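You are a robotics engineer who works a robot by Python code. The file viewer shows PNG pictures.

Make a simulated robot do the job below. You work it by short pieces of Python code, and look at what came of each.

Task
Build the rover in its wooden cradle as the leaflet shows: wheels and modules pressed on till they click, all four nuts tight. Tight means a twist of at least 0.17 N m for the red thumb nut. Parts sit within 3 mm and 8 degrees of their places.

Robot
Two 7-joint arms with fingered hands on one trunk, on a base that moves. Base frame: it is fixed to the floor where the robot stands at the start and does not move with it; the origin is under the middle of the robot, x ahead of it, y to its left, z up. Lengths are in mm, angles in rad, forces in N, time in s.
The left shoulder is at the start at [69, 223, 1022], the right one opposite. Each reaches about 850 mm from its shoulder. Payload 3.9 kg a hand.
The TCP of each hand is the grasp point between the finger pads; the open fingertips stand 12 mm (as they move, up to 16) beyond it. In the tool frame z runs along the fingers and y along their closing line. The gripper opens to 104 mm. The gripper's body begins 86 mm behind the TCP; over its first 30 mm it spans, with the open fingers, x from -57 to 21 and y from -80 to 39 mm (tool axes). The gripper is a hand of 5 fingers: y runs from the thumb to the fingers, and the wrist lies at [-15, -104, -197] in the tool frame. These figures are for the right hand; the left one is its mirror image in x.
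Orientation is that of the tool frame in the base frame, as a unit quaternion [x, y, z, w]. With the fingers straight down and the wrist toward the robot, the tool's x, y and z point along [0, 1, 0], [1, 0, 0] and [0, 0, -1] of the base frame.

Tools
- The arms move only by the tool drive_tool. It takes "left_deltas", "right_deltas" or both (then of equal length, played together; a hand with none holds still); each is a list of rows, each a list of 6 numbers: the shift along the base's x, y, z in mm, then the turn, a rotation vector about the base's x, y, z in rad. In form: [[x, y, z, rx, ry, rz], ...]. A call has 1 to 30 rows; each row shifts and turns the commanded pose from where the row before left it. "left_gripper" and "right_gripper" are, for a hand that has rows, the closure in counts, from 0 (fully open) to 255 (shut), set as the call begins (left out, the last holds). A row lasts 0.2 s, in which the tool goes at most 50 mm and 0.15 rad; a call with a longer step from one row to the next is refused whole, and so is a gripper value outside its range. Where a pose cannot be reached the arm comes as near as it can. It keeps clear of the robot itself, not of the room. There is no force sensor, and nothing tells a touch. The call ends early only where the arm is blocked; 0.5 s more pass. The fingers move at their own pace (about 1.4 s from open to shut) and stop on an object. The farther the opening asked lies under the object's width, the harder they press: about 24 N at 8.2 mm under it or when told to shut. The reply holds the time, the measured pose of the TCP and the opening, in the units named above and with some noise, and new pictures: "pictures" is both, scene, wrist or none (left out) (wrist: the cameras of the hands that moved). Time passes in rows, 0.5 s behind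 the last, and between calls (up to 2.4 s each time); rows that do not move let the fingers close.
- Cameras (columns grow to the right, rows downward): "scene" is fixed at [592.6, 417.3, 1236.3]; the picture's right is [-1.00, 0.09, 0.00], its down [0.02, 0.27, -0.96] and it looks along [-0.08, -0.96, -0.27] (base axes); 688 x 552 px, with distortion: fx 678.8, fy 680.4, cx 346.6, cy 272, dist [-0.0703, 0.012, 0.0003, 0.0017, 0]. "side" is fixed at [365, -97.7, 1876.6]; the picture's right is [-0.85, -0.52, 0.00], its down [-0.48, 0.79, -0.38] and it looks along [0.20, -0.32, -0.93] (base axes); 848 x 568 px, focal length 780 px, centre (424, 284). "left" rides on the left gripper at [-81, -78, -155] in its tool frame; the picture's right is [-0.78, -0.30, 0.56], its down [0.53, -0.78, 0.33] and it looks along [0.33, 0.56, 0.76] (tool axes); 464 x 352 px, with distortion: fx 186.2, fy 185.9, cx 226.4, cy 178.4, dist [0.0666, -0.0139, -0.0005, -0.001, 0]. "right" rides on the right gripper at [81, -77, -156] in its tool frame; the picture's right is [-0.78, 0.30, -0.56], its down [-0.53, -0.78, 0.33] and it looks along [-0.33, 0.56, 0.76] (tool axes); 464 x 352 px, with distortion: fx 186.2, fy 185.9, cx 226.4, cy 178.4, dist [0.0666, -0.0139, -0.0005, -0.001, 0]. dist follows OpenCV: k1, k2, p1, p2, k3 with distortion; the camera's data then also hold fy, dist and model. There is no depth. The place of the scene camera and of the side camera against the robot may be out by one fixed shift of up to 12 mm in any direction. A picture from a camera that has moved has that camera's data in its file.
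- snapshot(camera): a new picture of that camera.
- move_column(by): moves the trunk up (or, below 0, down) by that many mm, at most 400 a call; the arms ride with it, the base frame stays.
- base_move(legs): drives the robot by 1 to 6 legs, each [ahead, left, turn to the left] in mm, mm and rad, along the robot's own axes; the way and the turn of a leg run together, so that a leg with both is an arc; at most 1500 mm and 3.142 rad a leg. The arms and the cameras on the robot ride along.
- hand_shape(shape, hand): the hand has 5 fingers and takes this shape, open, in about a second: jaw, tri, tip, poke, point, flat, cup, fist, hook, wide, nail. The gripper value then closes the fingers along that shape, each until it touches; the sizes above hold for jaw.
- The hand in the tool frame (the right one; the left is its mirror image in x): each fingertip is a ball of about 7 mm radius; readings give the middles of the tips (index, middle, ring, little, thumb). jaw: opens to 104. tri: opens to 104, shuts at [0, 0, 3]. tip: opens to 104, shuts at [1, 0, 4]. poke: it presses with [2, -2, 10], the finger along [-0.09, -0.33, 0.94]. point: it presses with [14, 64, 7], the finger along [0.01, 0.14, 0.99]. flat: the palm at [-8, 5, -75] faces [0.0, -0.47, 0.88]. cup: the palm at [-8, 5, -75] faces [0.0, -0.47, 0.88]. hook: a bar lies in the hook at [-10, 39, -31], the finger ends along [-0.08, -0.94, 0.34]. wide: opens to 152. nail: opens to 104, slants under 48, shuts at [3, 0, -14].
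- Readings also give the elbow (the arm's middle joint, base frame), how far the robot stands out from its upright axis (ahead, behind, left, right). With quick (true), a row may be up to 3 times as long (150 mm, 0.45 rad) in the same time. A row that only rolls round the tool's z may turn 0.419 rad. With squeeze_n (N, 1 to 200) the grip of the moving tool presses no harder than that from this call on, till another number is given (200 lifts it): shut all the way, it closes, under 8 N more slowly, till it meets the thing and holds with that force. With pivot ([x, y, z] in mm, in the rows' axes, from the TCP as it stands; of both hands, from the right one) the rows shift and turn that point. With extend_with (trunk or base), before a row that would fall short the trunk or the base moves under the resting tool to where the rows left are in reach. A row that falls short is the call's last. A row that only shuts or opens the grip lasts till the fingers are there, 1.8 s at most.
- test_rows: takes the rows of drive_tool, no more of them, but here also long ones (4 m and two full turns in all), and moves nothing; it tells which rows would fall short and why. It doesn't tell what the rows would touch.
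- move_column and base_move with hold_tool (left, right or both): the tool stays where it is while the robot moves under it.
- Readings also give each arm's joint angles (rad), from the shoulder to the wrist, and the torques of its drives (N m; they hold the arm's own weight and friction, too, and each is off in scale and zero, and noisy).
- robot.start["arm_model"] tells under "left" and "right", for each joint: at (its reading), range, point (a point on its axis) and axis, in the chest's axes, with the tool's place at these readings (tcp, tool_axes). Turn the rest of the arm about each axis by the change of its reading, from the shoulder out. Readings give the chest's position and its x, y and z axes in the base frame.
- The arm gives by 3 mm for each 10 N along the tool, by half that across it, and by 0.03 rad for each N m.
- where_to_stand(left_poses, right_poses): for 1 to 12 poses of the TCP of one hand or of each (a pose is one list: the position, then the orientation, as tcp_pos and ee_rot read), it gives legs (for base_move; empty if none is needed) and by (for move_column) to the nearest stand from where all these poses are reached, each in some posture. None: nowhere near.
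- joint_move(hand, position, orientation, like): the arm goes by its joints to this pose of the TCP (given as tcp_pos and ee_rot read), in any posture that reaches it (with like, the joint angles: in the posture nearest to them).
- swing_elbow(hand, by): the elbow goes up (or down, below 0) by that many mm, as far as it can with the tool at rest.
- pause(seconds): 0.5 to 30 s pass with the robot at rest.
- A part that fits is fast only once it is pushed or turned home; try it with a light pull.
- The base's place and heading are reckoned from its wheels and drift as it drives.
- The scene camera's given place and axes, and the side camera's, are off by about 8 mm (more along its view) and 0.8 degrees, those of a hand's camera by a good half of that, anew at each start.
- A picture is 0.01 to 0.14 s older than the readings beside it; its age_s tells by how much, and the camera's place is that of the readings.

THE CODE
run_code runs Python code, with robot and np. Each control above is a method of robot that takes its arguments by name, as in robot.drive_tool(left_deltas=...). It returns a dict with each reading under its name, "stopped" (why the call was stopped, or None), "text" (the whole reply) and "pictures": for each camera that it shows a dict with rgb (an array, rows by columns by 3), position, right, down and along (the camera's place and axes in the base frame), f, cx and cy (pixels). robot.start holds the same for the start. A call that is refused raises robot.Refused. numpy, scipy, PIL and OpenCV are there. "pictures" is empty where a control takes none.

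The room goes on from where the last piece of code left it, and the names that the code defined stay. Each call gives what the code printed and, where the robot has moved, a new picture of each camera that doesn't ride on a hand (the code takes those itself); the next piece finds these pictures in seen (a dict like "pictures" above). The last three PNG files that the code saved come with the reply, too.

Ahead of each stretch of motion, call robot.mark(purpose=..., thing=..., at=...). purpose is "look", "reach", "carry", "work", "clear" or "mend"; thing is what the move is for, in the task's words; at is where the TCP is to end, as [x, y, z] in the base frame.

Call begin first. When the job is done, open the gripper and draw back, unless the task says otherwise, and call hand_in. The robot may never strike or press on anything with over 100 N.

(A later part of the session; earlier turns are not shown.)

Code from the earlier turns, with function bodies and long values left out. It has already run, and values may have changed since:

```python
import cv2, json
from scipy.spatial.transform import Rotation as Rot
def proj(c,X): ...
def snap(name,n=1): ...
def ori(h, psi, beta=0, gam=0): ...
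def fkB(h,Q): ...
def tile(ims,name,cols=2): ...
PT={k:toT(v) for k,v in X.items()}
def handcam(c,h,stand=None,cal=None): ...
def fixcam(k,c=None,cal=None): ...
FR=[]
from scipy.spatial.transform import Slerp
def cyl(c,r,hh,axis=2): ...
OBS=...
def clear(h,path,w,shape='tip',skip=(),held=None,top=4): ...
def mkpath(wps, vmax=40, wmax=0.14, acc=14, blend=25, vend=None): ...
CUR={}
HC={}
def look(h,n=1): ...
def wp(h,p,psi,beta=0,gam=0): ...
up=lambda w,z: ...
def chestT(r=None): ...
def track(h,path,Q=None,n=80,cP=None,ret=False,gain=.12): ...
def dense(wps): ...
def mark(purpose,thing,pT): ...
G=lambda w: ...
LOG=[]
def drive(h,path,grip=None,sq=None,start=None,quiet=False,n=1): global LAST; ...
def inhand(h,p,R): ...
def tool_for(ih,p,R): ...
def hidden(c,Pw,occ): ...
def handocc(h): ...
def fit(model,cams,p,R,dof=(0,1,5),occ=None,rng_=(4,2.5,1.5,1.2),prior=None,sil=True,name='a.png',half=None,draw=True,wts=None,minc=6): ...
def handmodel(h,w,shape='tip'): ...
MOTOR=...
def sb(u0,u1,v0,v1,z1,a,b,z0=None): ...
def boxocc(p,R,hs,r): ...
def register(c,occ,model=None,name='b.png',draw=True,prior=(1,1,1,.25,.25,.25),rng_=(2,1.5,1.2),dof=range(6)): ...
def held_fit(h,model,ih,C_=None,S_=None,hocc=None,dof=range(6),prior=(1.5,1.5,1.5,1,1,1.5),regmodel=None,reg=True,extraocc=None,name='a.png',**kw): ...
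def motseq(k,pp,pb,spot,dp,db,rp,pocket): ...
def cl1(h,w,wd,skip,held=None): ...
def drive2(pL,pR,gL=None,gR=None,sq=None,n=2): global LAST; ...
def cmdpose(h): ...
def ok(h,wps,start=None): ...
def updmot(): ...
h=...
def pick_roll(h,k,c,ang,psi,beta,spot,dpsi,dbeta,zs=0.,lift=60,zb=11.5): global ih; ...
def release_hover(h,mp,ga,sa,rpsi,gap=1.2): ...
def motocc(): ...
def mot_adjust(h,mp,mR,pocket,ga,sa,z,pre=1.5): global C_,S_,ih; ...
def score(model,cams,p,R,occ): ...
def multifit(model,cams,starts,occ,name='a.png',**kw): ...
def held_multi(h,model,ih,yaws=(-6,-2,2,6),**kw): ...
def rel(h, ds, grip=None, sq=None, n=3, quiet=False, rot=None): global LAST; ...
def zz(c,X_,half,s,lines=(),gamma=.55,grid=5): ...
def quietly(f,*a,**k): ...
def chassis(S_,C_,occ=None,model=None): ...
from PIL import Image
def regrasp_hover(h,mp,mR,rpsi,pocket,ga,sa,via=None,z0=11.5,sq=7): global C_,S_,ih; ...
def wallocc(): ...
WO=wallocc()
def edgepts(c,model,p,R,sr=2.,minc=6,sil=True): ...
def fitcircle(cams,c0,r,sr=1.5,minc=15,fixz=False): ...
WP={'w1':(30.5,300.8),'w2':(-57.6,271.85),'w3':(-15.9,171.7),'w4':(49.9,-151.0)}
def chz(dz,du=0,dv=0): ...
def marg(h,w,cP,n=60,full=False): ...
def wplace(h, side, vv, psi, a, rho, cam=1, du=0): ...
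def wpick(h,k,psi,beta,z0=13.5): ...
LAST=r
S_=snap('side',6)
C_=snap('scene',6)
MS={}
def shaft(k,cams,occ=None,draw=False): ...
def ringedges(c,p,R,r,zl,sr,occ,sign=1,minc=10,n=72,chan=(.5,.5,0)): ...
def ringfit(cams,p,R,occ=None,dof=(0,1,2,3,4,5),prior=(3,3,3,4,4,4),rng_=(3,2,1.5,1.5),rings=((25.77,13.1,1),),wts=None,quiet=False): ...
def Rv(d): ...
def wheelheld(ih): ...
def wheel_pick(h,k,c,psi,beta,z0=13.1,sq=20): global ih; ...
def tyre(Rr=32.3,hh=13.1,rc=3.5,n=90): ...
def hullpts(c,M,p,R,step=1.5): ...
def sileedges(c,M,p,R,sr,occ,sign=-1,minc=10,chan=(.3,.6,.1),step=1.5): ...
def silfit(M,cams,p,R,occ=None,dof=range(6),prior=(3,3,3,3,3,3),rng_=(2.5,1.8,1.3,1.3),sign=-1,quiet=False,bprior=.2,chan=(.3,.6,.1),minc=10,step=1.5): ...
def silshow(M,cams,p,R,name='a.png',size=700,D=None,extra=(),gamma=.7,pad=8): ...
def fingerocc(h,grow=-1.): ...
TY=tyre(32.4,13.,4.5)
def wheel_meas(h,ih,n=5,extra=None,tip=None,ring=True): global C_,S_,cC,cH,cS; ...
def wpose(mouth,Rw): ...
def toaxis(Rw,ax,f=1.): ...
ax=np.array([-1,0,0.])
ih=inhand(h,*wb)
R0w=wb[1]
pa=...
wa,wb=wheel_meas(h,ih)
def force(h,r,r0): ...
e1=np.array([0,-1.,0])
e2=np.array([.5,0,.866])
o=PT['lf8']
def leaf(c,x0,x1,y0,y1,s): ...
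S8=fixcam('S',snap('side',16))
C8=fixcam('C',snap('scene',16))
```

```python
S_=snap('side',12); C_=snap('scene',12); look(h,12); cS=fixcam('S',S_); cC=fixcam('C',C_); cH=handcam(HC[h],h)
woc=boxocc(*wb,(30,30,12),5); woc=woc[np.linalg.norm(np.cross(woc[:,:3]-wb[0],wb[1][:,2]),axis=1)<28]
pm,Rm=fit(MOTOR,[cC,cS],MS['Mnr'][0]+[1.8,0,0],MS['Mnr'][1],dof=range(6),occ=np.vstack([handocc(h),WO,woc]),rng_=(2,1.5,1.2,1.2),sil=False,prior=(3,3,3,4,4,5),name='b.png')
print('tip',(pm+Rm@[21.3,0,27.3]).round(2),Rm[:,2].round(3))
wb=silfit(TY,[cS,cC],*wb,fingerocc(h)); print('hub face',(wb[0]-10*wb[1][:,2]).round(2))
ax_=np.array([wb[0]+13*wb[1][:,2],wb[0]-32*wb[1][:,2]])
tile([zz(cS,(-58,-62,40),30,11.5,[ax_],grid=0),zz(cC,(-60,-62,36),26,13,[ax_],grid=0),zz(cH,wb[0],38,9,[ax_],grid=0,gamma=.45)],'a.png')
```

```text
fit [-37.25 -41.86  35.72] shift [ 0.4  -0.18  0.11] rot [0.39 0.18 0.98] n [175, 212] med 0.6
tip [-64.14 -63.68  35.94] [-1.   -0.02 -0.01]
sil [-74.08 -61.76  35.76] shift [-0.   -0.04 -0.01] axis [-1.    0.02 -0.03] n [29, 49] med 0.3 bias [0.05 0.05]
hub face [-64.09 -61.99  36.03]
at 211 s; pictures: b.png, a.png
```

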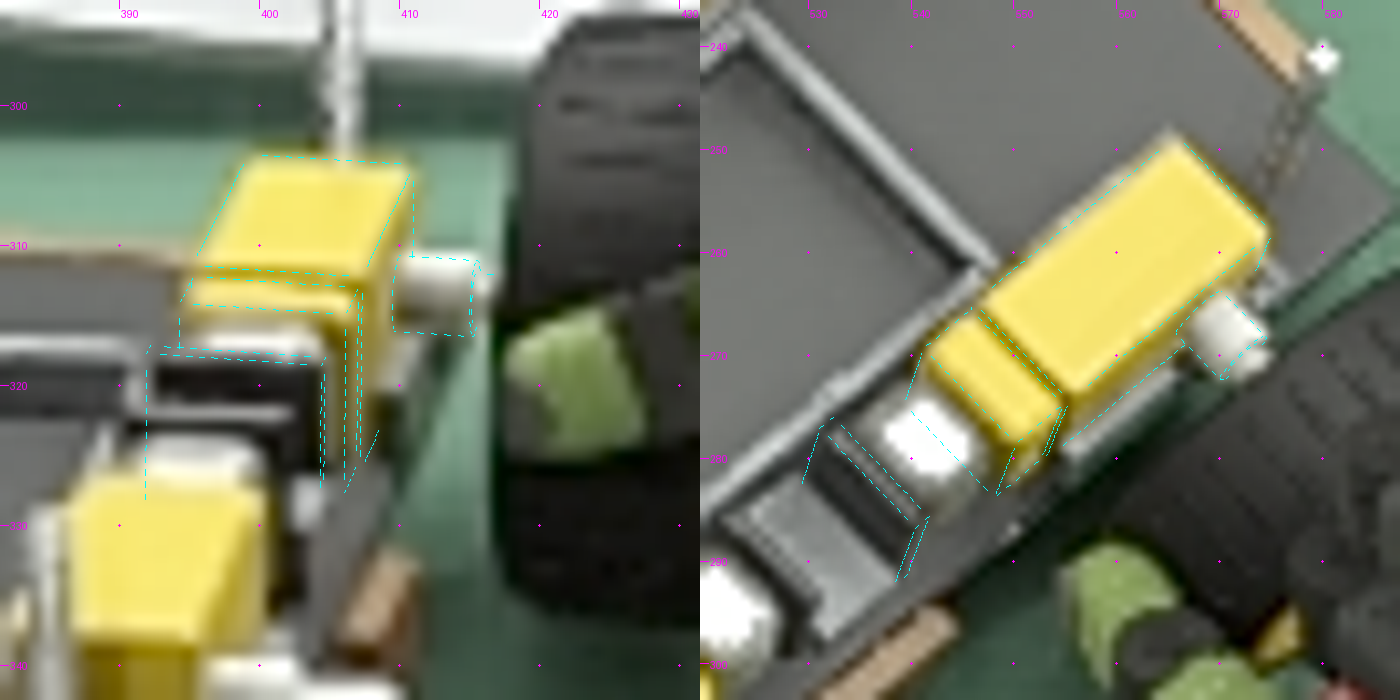

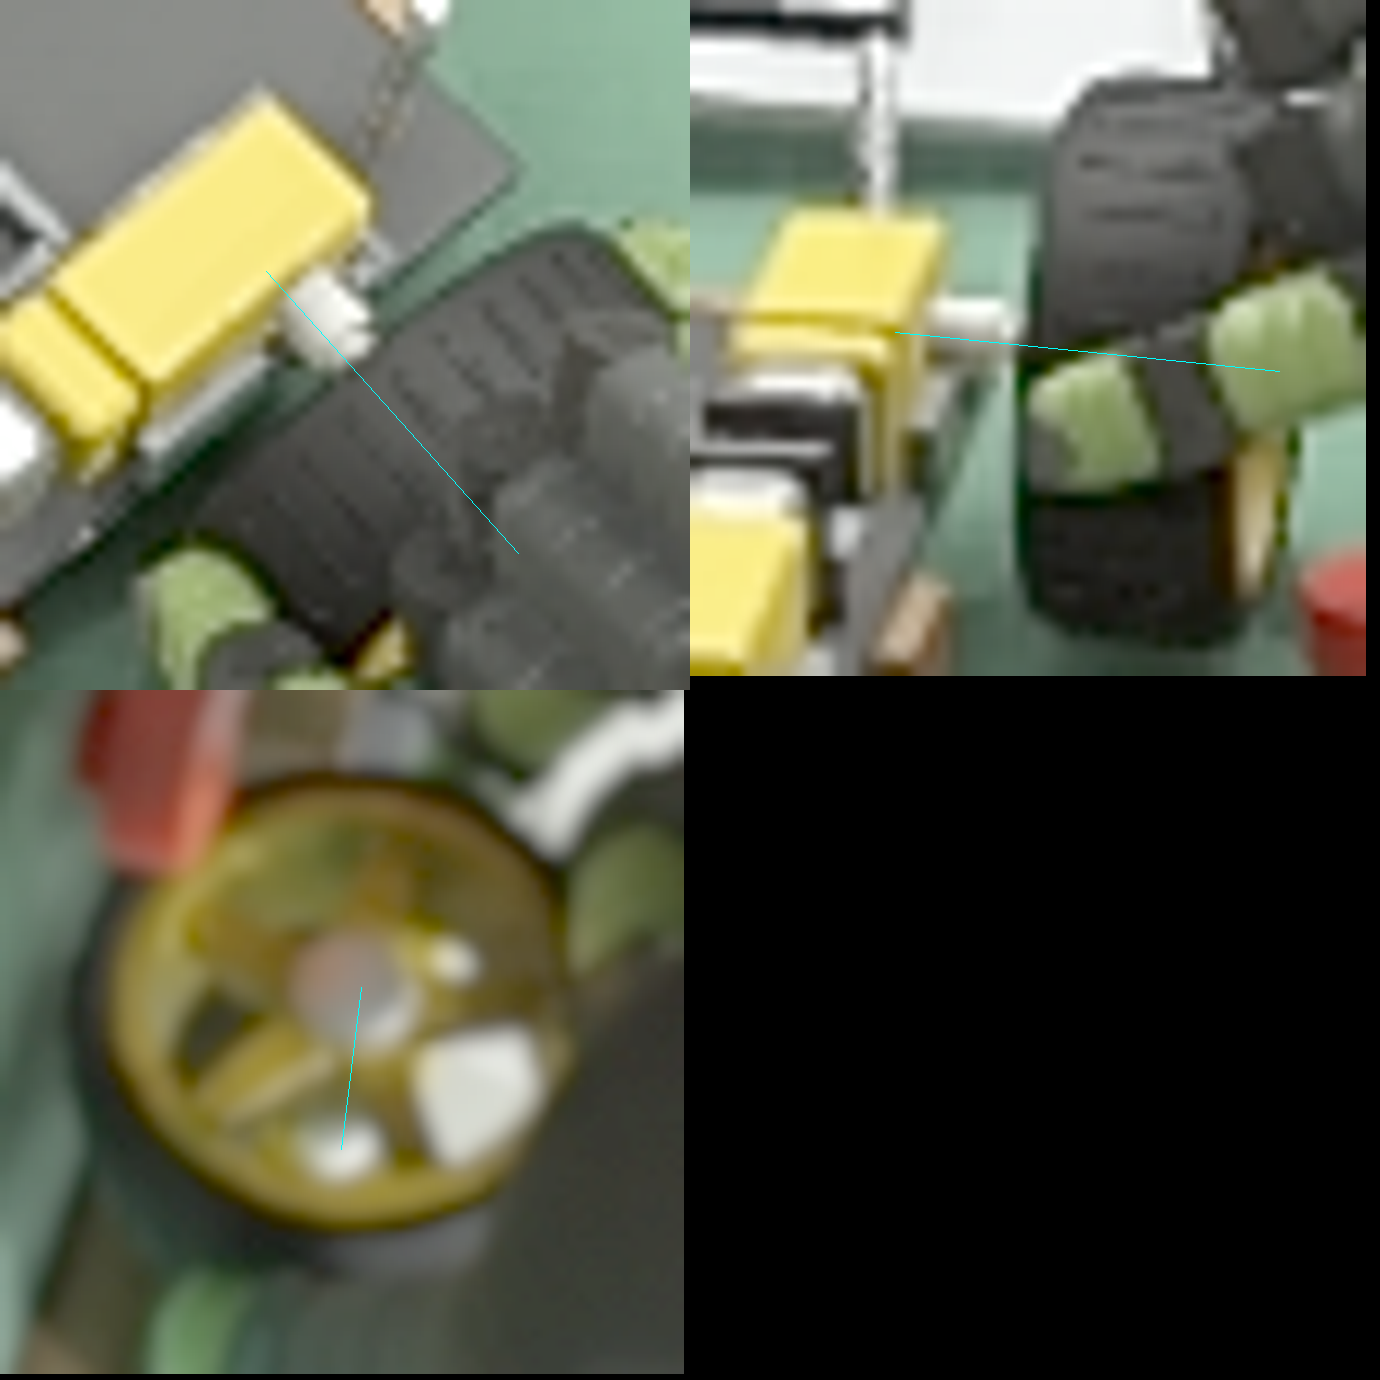

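```python
R_free=LOG[-3][3]
def mot_meas(k,wb):
    woc=boxocc(*wb,(30,30,12),5); woc=woc[np.linalg.norm(np.cross(woc[:,:3]-wb[0],wb[1][:,2]),axis=1)<28]
    pm,Rm=quietly(fit,MOTOR,[cC,cS],*MS[k],dof=range(6),occ=np.vstack([handocc(h),WO,woc]),rng_=(2,1.5,1.2,1.2),sil=False,prior=(3,3,3,4,4,5),draw=False); MS[k]=(pm,Rm)
    tip=pm+Rm@[21.3,0,27.3]; d=(wb[0]-pm)@Rm[:,2]; hub=wb[0]+wb[1][:,2]*((tip-wb[0])@wb[1][:,2])
    print('motor',pm.round(2),'tip',tip.round(2),'shaft',Rm[:,2].round(3),'wheel dist %.2f (home 28.1)'%d,'axis-tip',(hub-tip).round(2)); return tip
MS['Mnr']=(pm,Rm); ih=inhand(h,*wb); ih=(ih[0]+CUR[h][1].T@[2.5,0,0],ih[1])
rel(h,[(-3,-.3,0),(-2.8,-.4,0),(0,-.5,.6),(0,-.4,-1.4),(0,0,.6)])
wa,wb=wheel_meas(h,ih); mot_meas('Mnr',wb); print(force(h,LAST,R_free))
```

```text
right t 212.5 at [-71.4 -65.   37.4] err [ 1.95 -1.58  0.65] [-0.09 -0.07  0.09] w 55.4 idx [ 2.3 36.3  4.6] th [ -2.2 -35.9   3. ] q [ 0.18  0.82 -1.01  2.19 -0.25 -0.5  -0.28]
pred [-71.21 -66.89  35.07] [-1.    0.02 -0.03]
ring [-72.93 -66.6   35.35] shift [-1.72  0.29  0.28] axis [-1.    0.   -0.03] n [(0, 37)] med 0.31 bias [0.06]
sil [-70.93 -64.69  35.14] shift [ 2.    1.91 -0.21] axis [-1.   -0.01 -0.02] n [23, 54] med 0.37 bias [0.01 0.08]
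mouth [-57.93 -64.59  35.39] torq [3.89, 4.68, 3.82, 7.09, -0.43, 0.39, -0.04]
motor [-38.42 -41.81  36.22] tip [-65.03 -63.93  35.1 ] shaft [-1.   -0.03 -0.05] wheel dist 33.21 (home 28.1) axis-tip [ 0.   -0.71  0.15]
(array([ 1.4, -0.3, -0.4]), array([-0.11,  0.34,  0.24, -0.25,  0.01,  0.14,  0.06]))
at 213 s; pictures: scene, side, a.png
```

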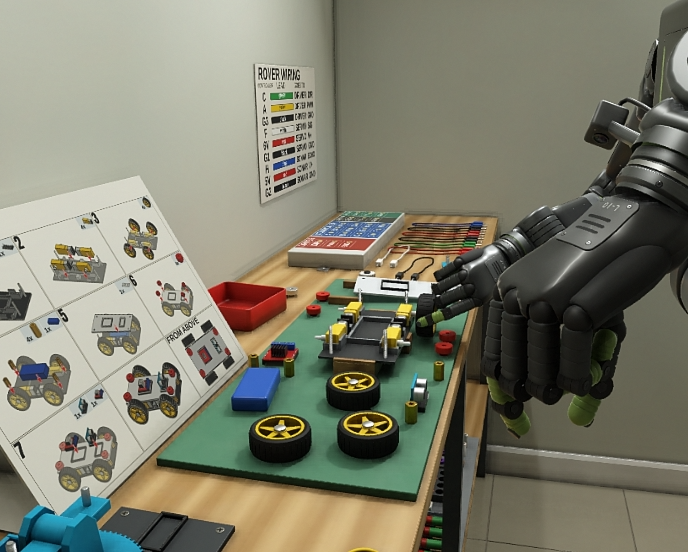

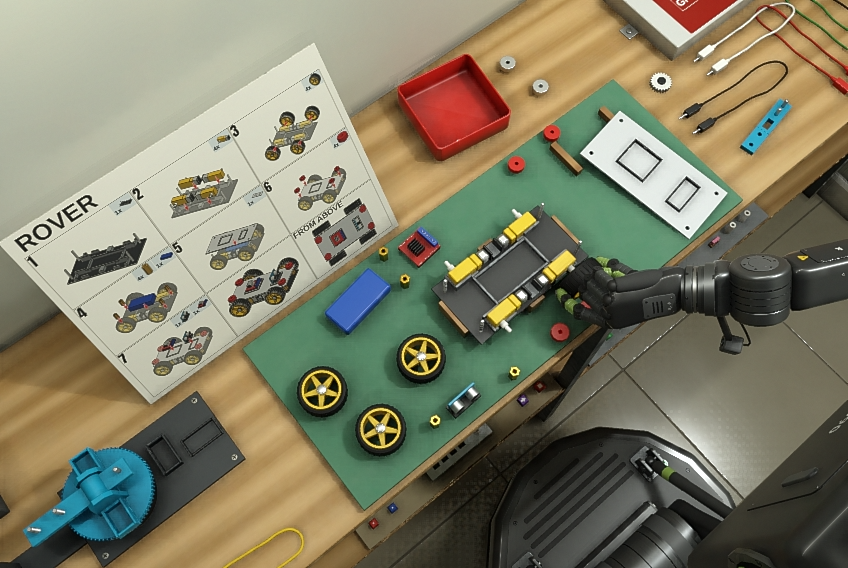

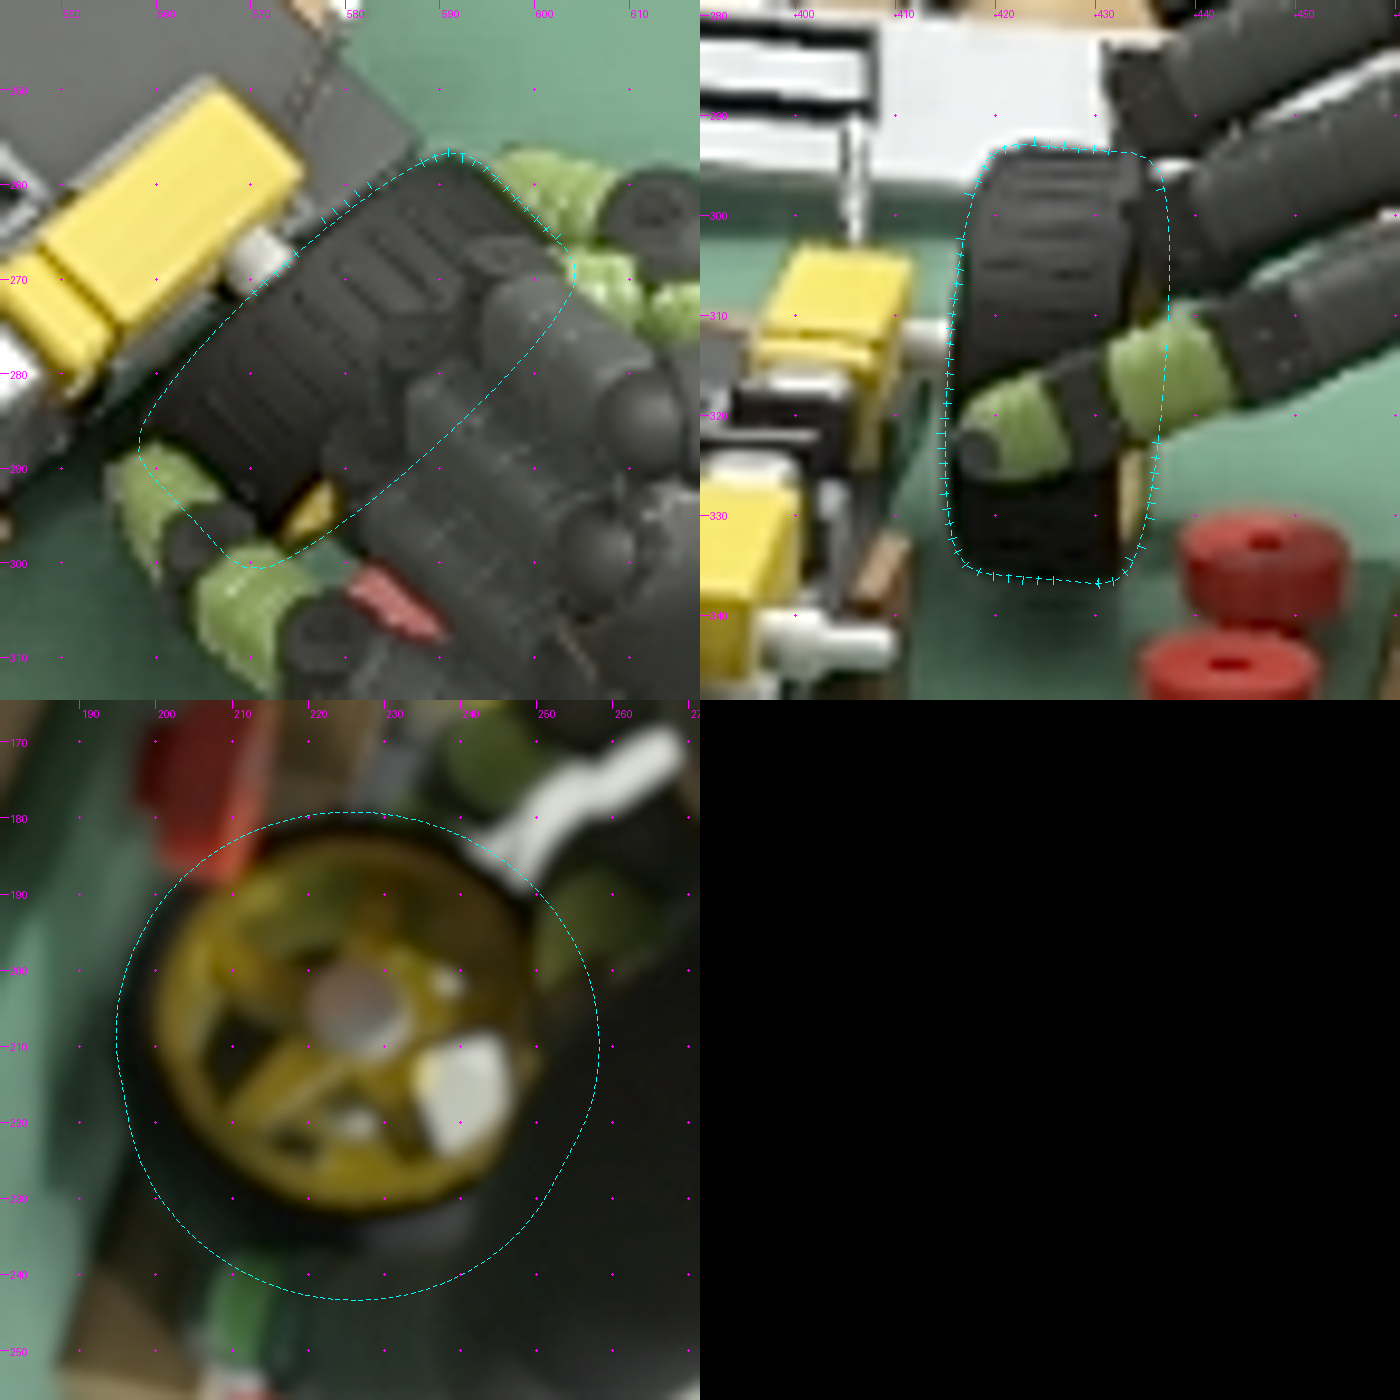

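```python
rel(h,[(3,.3,.3),(3,0,.2),(3,0,0),(3,-.3,0),(1.5,-.3,0)])
wa,wb=wheel_meas(h,inhand(h,wb[0]+[5,0,0.6],wb[1]),ring=False); mot_meas('Mnr',wb); print(force(h,LAST,R_free))
```

```text
right t 213.8 at [-63.2 -63.8  38.4] err [-3.36 -0.08  1.11] [0.19 0.04 0.42] w 53.9 idx [ 0.3 35.7  4.7] th [ -0.1 -36.6   2.4] q [ 0.22  0.81 -1.02  2.17 -0.21 -0.49 -0.28]
pred [-65.93 -64.69  35.74] [-1.   -0.01 -0.02]
sil [-64.59 -63.89  36.07] shift [1.34 0.8  0.33] axis [-1. -0.  0.] n [36, 45] med 0.4 bias [-0.1  0.1]
mouth [-51.59 -63.83  36.07] torq [6.65, 5.57, 6.04, 3.78, -0.88, -0.14, -0.09]
motor [-37.43 -41.46  35.77] tip [-64.51 -63.02  36.13] shaft [-1.   -0.01  0.01] wheel dist 27.39 (home 28.1) axis-tip [ 0.   -0.86 -0.06]
(array([12.3,  1.7, -4.6]), array([ 0.3 ,  1.01,  0.09, -0.57,  0.06,  0.33,  0.16]))
at 214 s; pictures: scene, side, a.png
```

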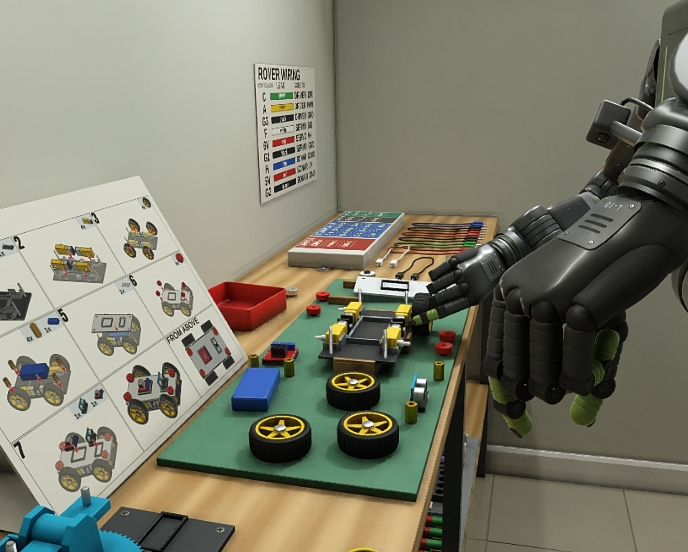

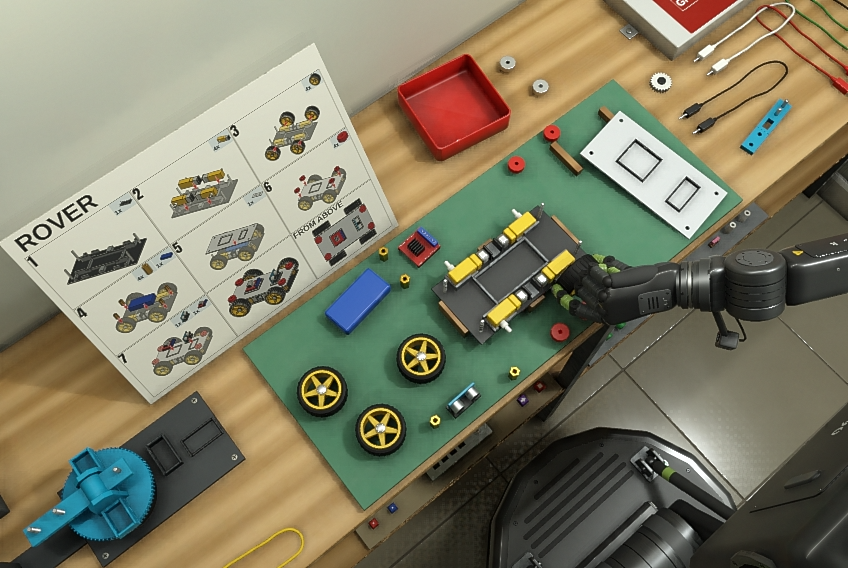

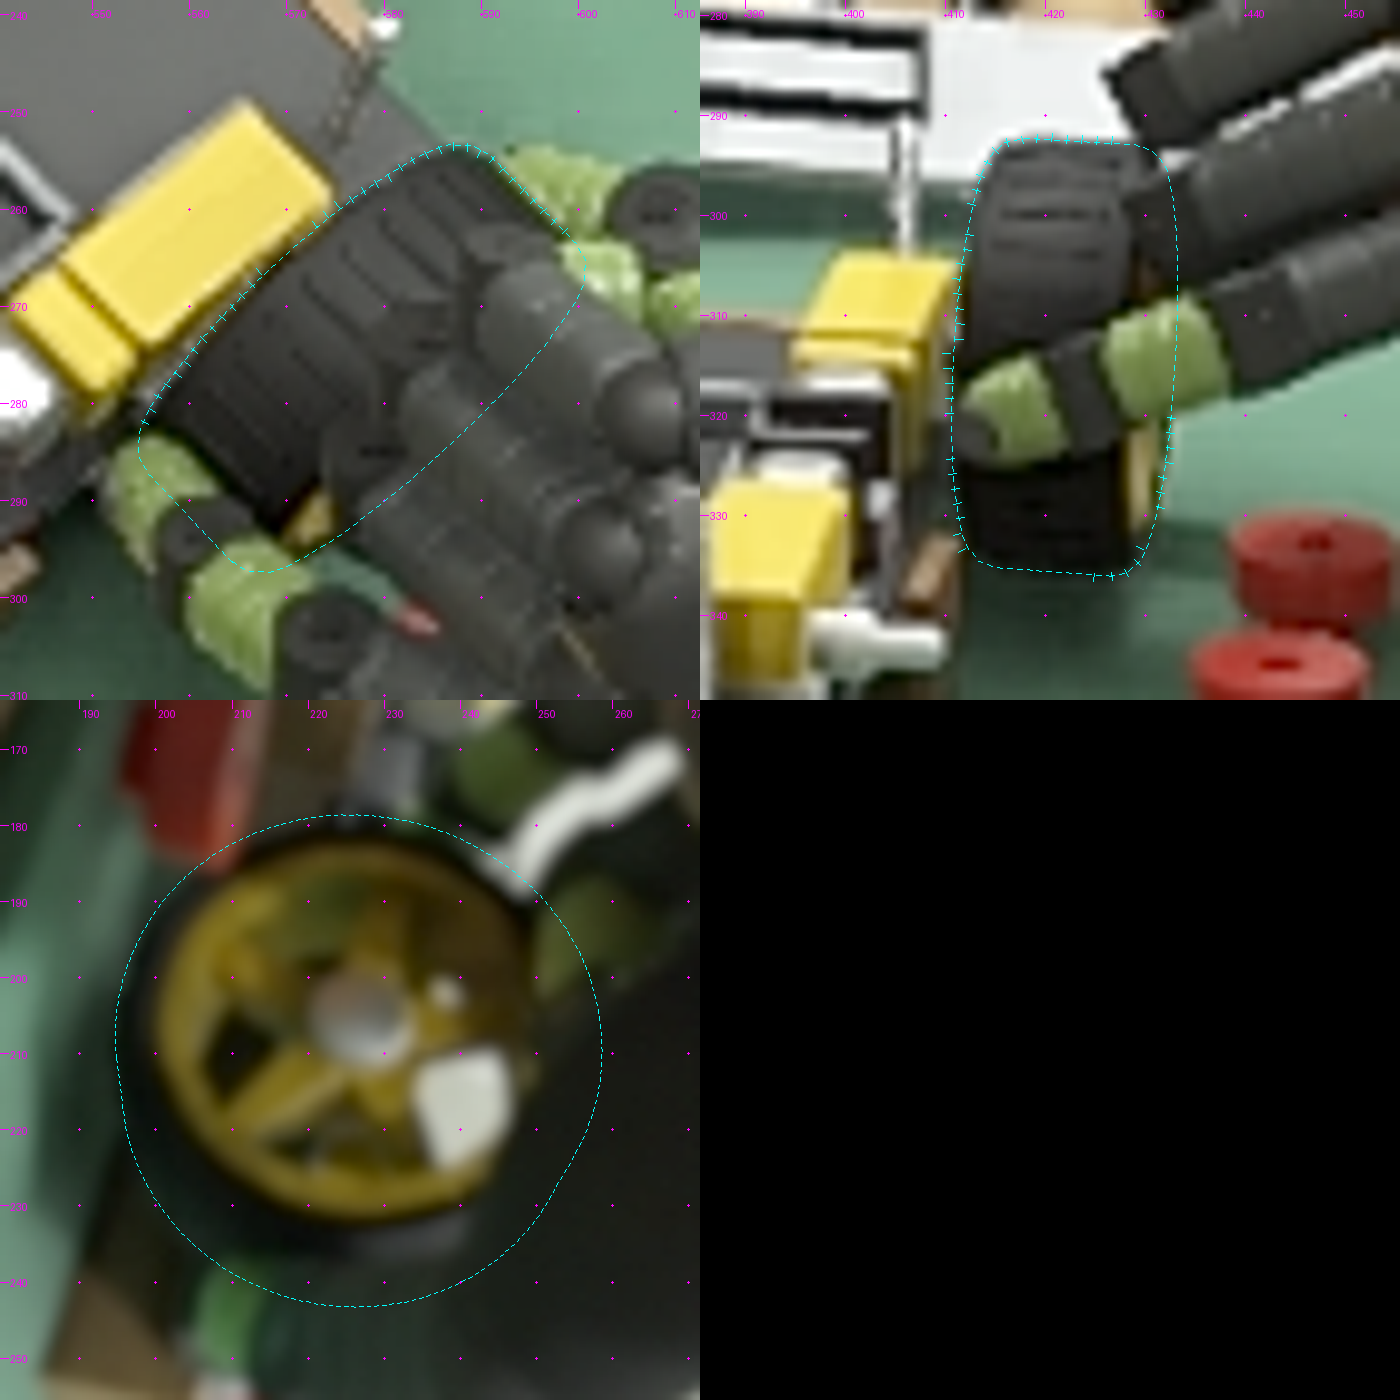

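```python
rel(h,[(3,-.3,0),(0,0,0),(-4.5,.5,0),(-4.5,.5,-.3),(-3,.3,-.3),(-2.5,0,0)])
wa,wb=wheel_meas(h,inhand(h,wb[0]+[-4,0,0],wb[1]),ring=False); MS['Mnr']=(MS['Mnr'][0]+[-2.5,0,0],MS['Mnr'][1]); mot_meas('Mnr',wb); print(force(h,LAST,R_free))
CHP=chassis(S_,C_,np.vstack([handocc(h),boxocc(*wb,(33,33,13),10)]))
```

```text
right t 215.3 at [-66.  -62.9  36.5] err [ 5.26 -0.21 -0.22] [ 0.06 -0.24  0.11] w 54.4 idx [ 0.7 35.7  3.6] th [ -1.4 -36.7   2.8] q [ 0.19  0.81 -1.01  2.18 -0.24 -0.5  -0.28]
pred [-68.59 -63.89  36.07] [-1. -0.  0.]
sil [-65.83 -63.28  35.87] shift [ 2.76  0.61 -0.2 ] axis [-1.    0.   -0.02] n [40, 44] med 0.55 bias [ 0.07 -0.01]
mouth [-52.83 -63.32  36.19] torq [2.48, 6.26, 2.87, 7.06, -0.09, 0.21, 0.15]
motor [-38.21 -41.72  36.08] tip [-65.85 -62.57  35.78] shaft [-1.    0.02 -0.02] wheel dist 27.26 (home 28.1) axis-tip [-0.   -0.71  0.1 ]
(array([-3.7, -3.6,  0.1]), array([ 0.13,  0.75,  0.34, -0.4 ,  0.08,  0.25,  0.18]))
chassis [0.35 0.08 0.  ] 1.06 base [-0.3  -0.01  0.  ]
at 215 s; pictures: scene, side, a.png
```

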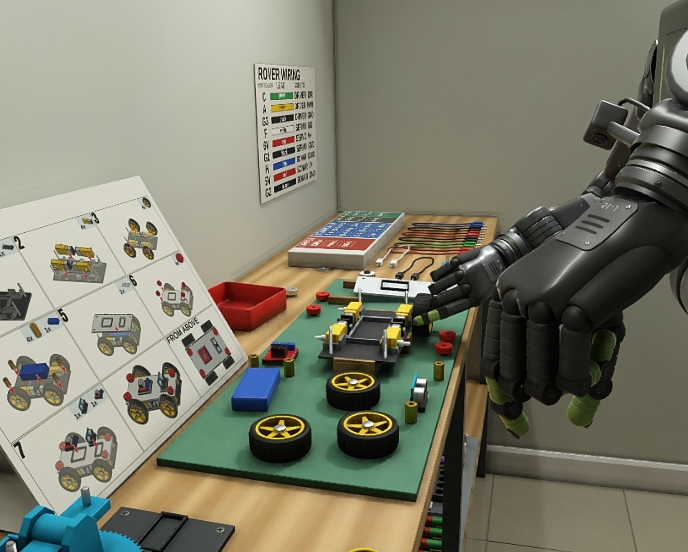

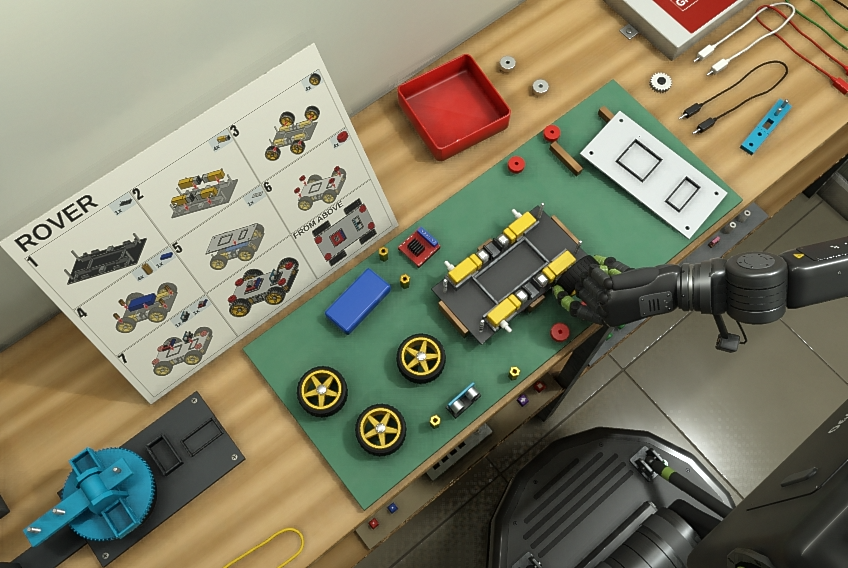

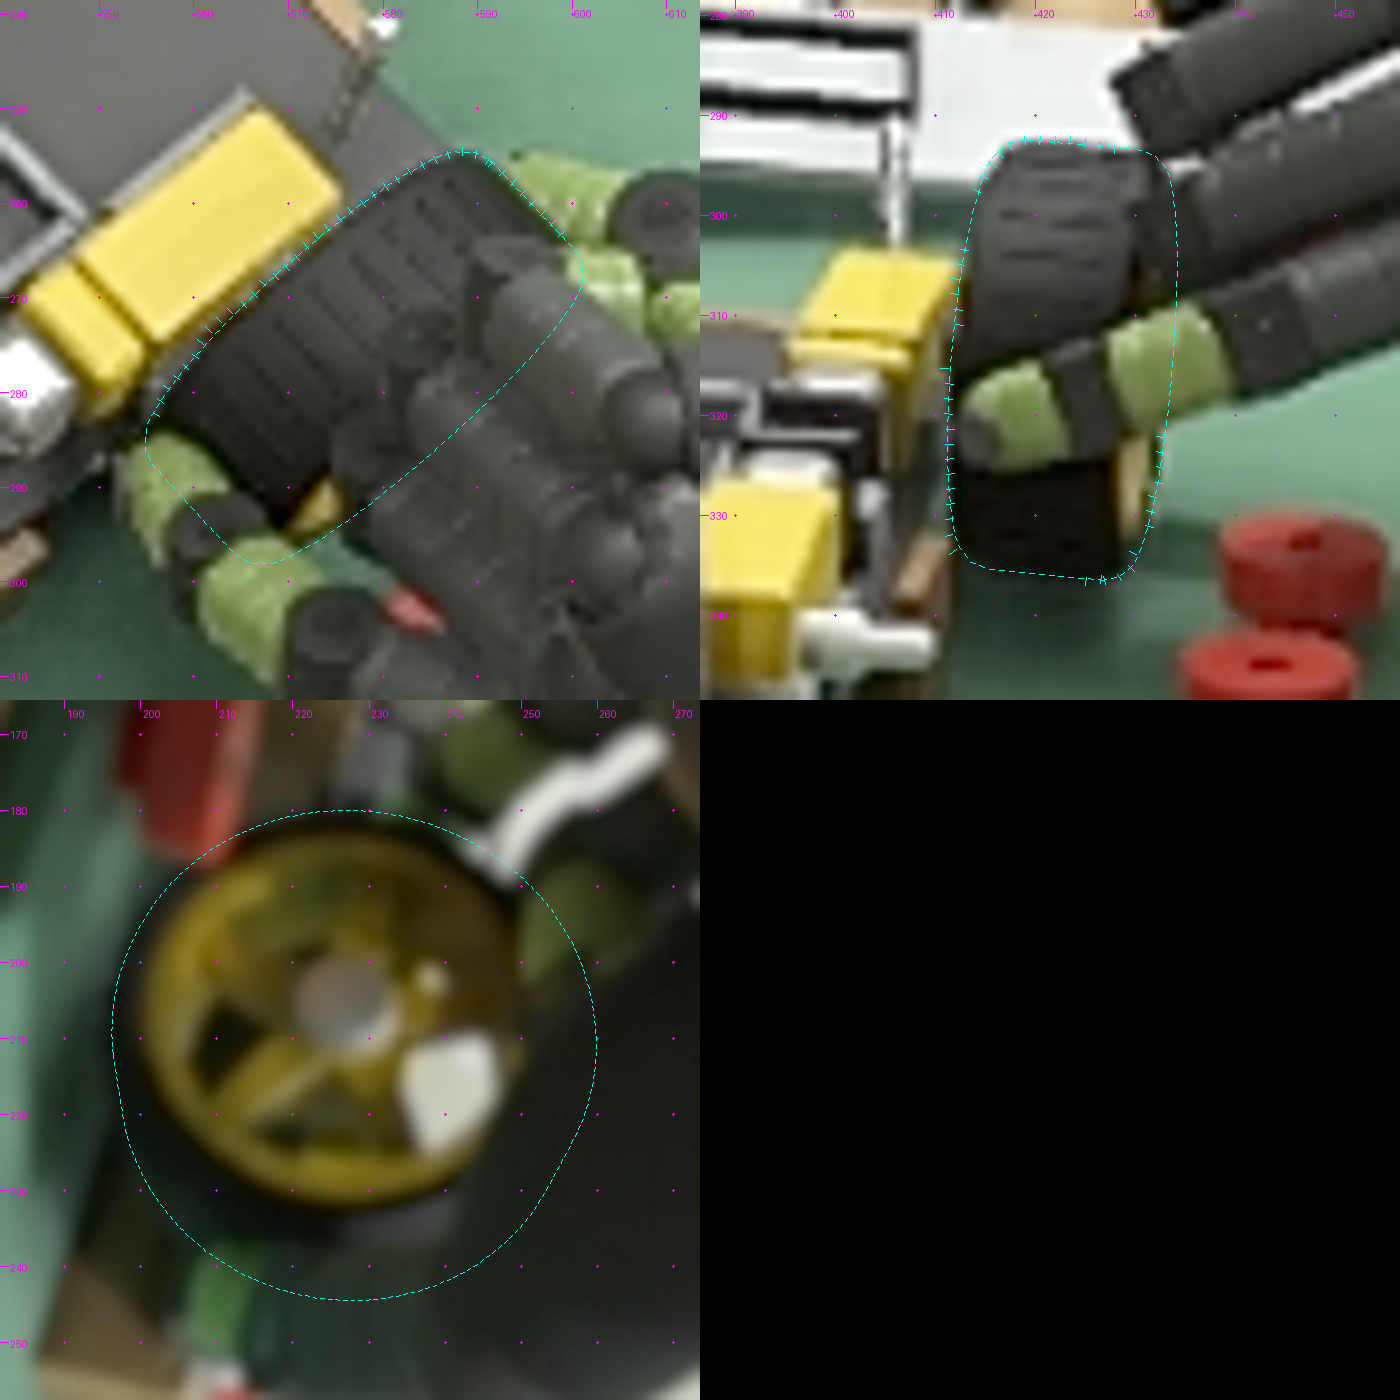

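```python
OBS['Wnr']=cyl((-66,-63.3,35.5),32.5,13,0)
for a_ in (30,35):
    for psi in (55,65,75):
        g=wpick('right','w3',psi,-a_,13); pl=wplace('right',-1,61,90,a_,0,-1,12)
        cl=[x for x in clear('right',[g,up(g,15),up(g,30)],76,'tip',skip=('w3',),top=5) if not (x[1] in('mat','table') and x[2]=='tip')][:2]
        print(a_,psi,cl,track('right',dense([CUR[h],up(CUR[h],80),up(g,80),g,up(g,80),up(pl,50),pl]),Q=LAST['right_joint angles']), clear(h,[pl],62,top=2))
```

```text
30 55 [(13.9, 'cradleB', 'fin', 0), (14.0, 'studA', 'palm', 0)] margin 0.13 err 0.0 elbowz>=167 q0 [ 0.19  0.81 -1.01  2.18 -0.24 -0.5  -0.28] qend [ 0.75  0.47 -1.69  2.09 -0.41 -1.01  0.11] [(12.8, 'sp4', 'fin', 0), (20.0, 'n4', 'tip', 0)]
30 65 [(11.9, 'cradleB', 'fin', 0), (16.8, 'chassis', 'fin', 0)] margin 0.13 err 0.0 elbowz>=167 q0 [ 0.19  0.81 -1.01  2.18 -0.24 -0.5  -0.28] qend [ 0.75  0.47 -1.69  2.09 -0.41 -1.01  0.11] [(12.8, 'sp4', 'fin', 0), (20.0, 'n4', 'tip', 0)]
30 75 [(11.3, 'cradleB', 'fin', 0), (16.2, 'chassis', 'fin', 0)] margin 0.13 err 0.0 elbowz>=167 q0 [ 0.19  0.81 -1.01  2.18 -0.24 -0.5  -0.28] qend [ 0.76  0.47 -1.7   2.09 -0.42 -1.02  0.12] [(12.8, 'sp4', 'fin', 0), (20.0, 'n4', 'tip', 0)]
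35 55 [(6.7, 'studA', 'palm', 0), (12.4, 'cradleB', 'fin', 0)] margin 0.13 err 0.0 elbowz>=167 q0 [ 0.19  0.81 -1.01  2.18 -0.24 -0.5  -0.28] qend [ 0.78  0.47 -1.66  2.1  -0.27 -1.01  0.09] [(14.1, 'sp4', 'tip', 0), (20.1, 'n4', 'tip', 0)]
35 65 [(10.7, 'cradleB', 'fin', 0), (14.7, 'studA', 'palm', 0)] margin 0.13 err 0.0 elbowz>=167 q0 [ 0.19  0.81 -1.01  2.18 -0.24 -0.5  -0.28] qend [ 0.79  0.47 -1.67  2.1  -0.28 -1.01  0.1 ] [(14.1, 'sp4', 'tip', 0), (20.1, 'n4', 'tip', 0)]
35 75 [(10.5, 'cradleB', 'fin', 0), (15.7, 'chassis', 'fin', 0)] margin 0.13 err 0.0 elbowz>=167 q0 [ 0.19  0.81 -1.01  2.18 -0.24 -0.5  -0.28] qend [ 0.81  0.47 -1.69  2.1  -0.28 -1.01  0.12] [(14.1, 'sp4', 'tip', 0), (20.1, 'n4', 'tip', 0)]
at 215 s; pictures: none, as the robot has not moved
```

```python
g=wpick(h,'w3',65,-30,13.1)
w0=(CUR[h][0]+[0,0,0],CUR[h][1]); mid=wp(h,(-55,50,125),80,15)
seq=[(w0[0]+[-6,0,50],w0[1]),mid,up(g,75),up(g,36)]
pa=mkpath([w0]+seq); cl=clear(h,pa,78,top=4); print(len(pa),cl)
if cl[0][0]>3 and ok(h,seq+[g]):
    mark('reach','wheel',g[0])
    st_=(CUR[h][0]+[-3,0,0],CUR[h][1]); drive(h,[w0,w0]+pa,grip=G(78),start=st_,n=4)
S_=snap('side',6); C_=snap('scene',6); cC=fixcam('C',C_); cS=fixcam('S',S_); cH=handcam(HC[h],h)
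WS={}; WS['Wnr']=silfit(TY,[cS,cC],*wb,fingerocc(h)); silshow(TY,[cS,cC],*WS['Wnr'],D=silfit.D,pad=20); mot_meas('Mnr',WS['Wnr'])
ph,_=ringfit([cH],(*WP['w3'],13.3),np.eye(3),handocc(h),dof=(0,1))
```

```text
17 [(4.2, 'Wnr', 'curl', 0), (9.5, 'Mnr', 'tip', 0), (12.3, 'chassis', 'tip', 0), (18.4, 'cradleA', 'tip', 0)]
right t 220.1 at [-14.7 171.1  49.5] err [-0.27  0.12 -2.48] [-0.29  0.31  0.18] w 78.1 idx [-0.2 45.9  4.3] th [  0.  -47.    2.9] q [ 0.9  -0.02 -0.99  1.07  1.35 -1.16 -0.21]
sil [-66.21 -63.78  34.39] shift [-0.38 -0.5  -1.48] axis [-0.99 -0.02 -0.09] n [49, 68] med 0.34 bias [0.02 0.07]
motor [-38.59 -41.47  36.72] tip [-65.22 -63.46  34.14] shaft [-0.99 -0.03 -0.1 ] wheel dist 28.27 (home 28.1) axis-tip [-0.03 -0.31  0.34]
ring [-16.05 171.43  13.3 ] shift [-0.15 -0.27  0.  ] axis [0. 0. 1.] n [(0, 53)] med 0.16 bias [0.28]
at 220 s; pictures: scene, side, a.png
```

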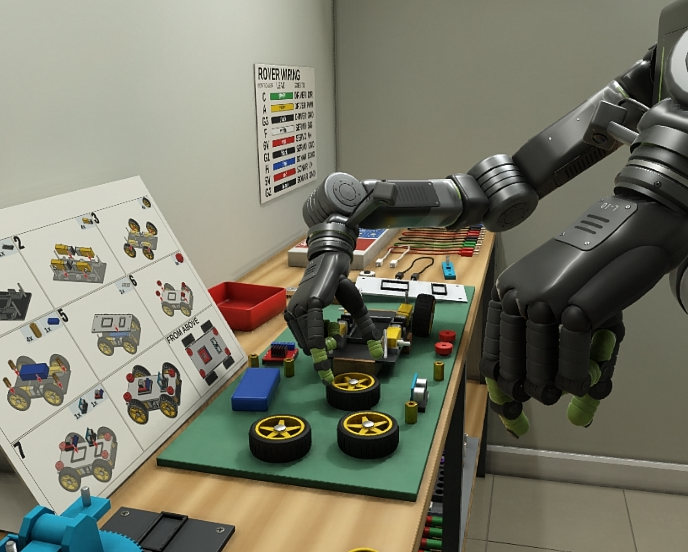

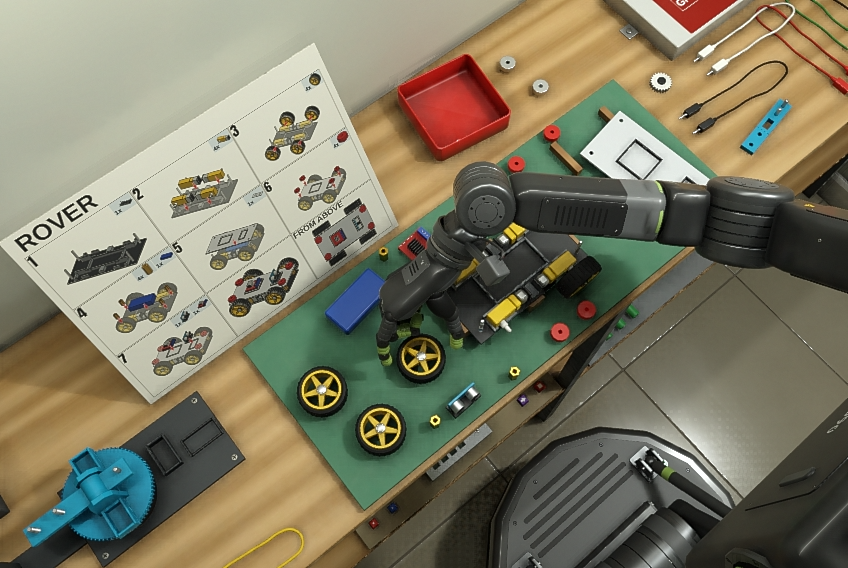

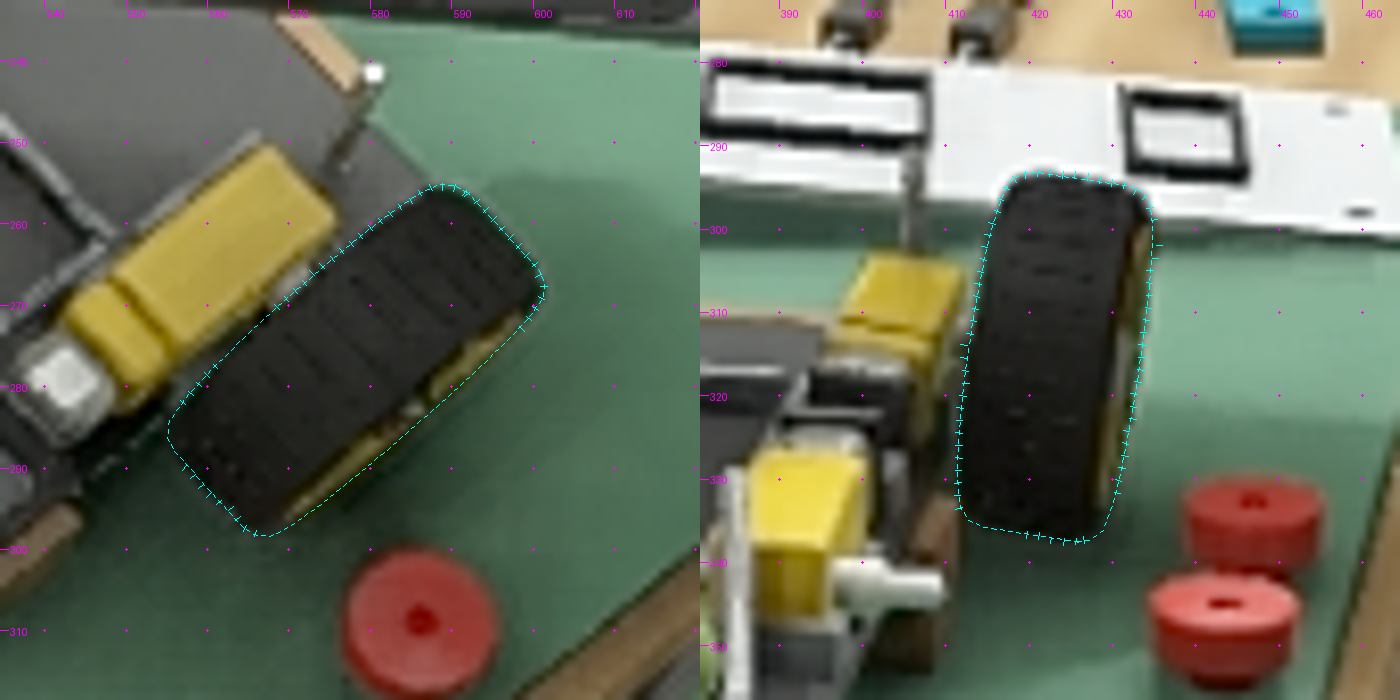

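```python
print('cmd-cur',cmdpose(h).round(2))
EK=[]
def cstart(h,f=.6):
    d=cmdpose(h); EK.append((h,-d)); return (CUR[h][0]+f*d,CUR[h][1])
def go(h,wps,grip=None,sq=None,n=1,quiet=False,f=.6,**kw): return drive(h,mkpath([CUR[h]]+list(wps),**kw),grip,sq,quiet=quiet,n=n,start=cstart(h,f))
MS['Mnl']=quietly(fit,MOTOR,[cC,cS],*MS['Mnl'],dof=range(6),occ=np.vstack([handocc(h),WO]),rng_=(2,1.5,1.2,1.2),sil=False,prior=(3,3,3,4,4,5),draw=False)
print('tip',MS['Mnl'][0]+MS['Mnl'][1]@[21.3,0,27.3],MS['Mnl'][1][:,2],shaft('Mnl',[cC,cS])[0])
wheel_pick(h,'w3',(-16,171.6),65,-30)
Rw=ori(h,90,60)@ih[1]; print(Rw[:,2])
tipL=shaft('Mnl',[cC,cS])[0]
cen=np.array([tipL[0]-5,tipL[1]-.5,36.4])+13*Rw[:,2]
hov=tool_for(ih,cen+[0,0,1.5],Rw); fin=tool_for(ih,cen+[19,0,0],Rw)
mid=tool_for(ih,(-60,130,95),Slerp([0,1],Rot.from_matrix([np.eye(3),Rw]))(.75).as_matrix())
seq=[up(CUR[h],45),mid,(hov[0]+[-3,5,45],hov[1]),hov]; pa=mkpath([CUR[h]]+seq); cl=clear(h,pa[1:],62,held=wheelheld(ih),top=6); print(len(pa),cl, ok(h,seq+[fin]))
```

```text
cmd-cur [-0.61  0.75  2.12]
tip [-67.34  60.45  36.21] [-1.   -0.04 -0.01] [-66.08  59.82  36.03]
right t 221.4 at [-15.4 170.7  17.8] err [-0.9  -0.17  1.81] [-0.11 -0.05 -0.16] w 78.1 idx [-0.2 45.9  4.3] th [  0.  -47.    2.9] q [ 0.89 -0.02 -1.05  1.    1.41 -1.08 -0.28]
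right t 223.0 at [-15.4 170.7  17.6] err [-0.91 -0.23  1.68] [-0.12 -0.03 -0.2 ] w 57.9 idx [ 1.1 36.1  4. ] th [ -0.7 -37.6   3.3] q [ 0.89 -0.02 -1.05  1.    1.41 -1.08 -0.28]
ih [-1.46 -0.4   4.4 ]
ring [-18.01 172.16  13.19] shift [-1.59  1.46  0.09] axis [-0. -0.  1.] n [(0, 49)] med 0.1 bias [0.58]
ih cam [0.37 0.25 5.34]
[-1. -0.  0.]
17 [(4.2, 'Mnls', 'held', 13), (4.7, 'sp4', 'held', 15), (5.5, 'mat', 'held', 15), (13.5, 'table', 'held', 15), (18.8, 'n4', 'tip', 15), (19.1, 'chassis', 'held', 15)] True
at 223 s; pictures: scene, side
```

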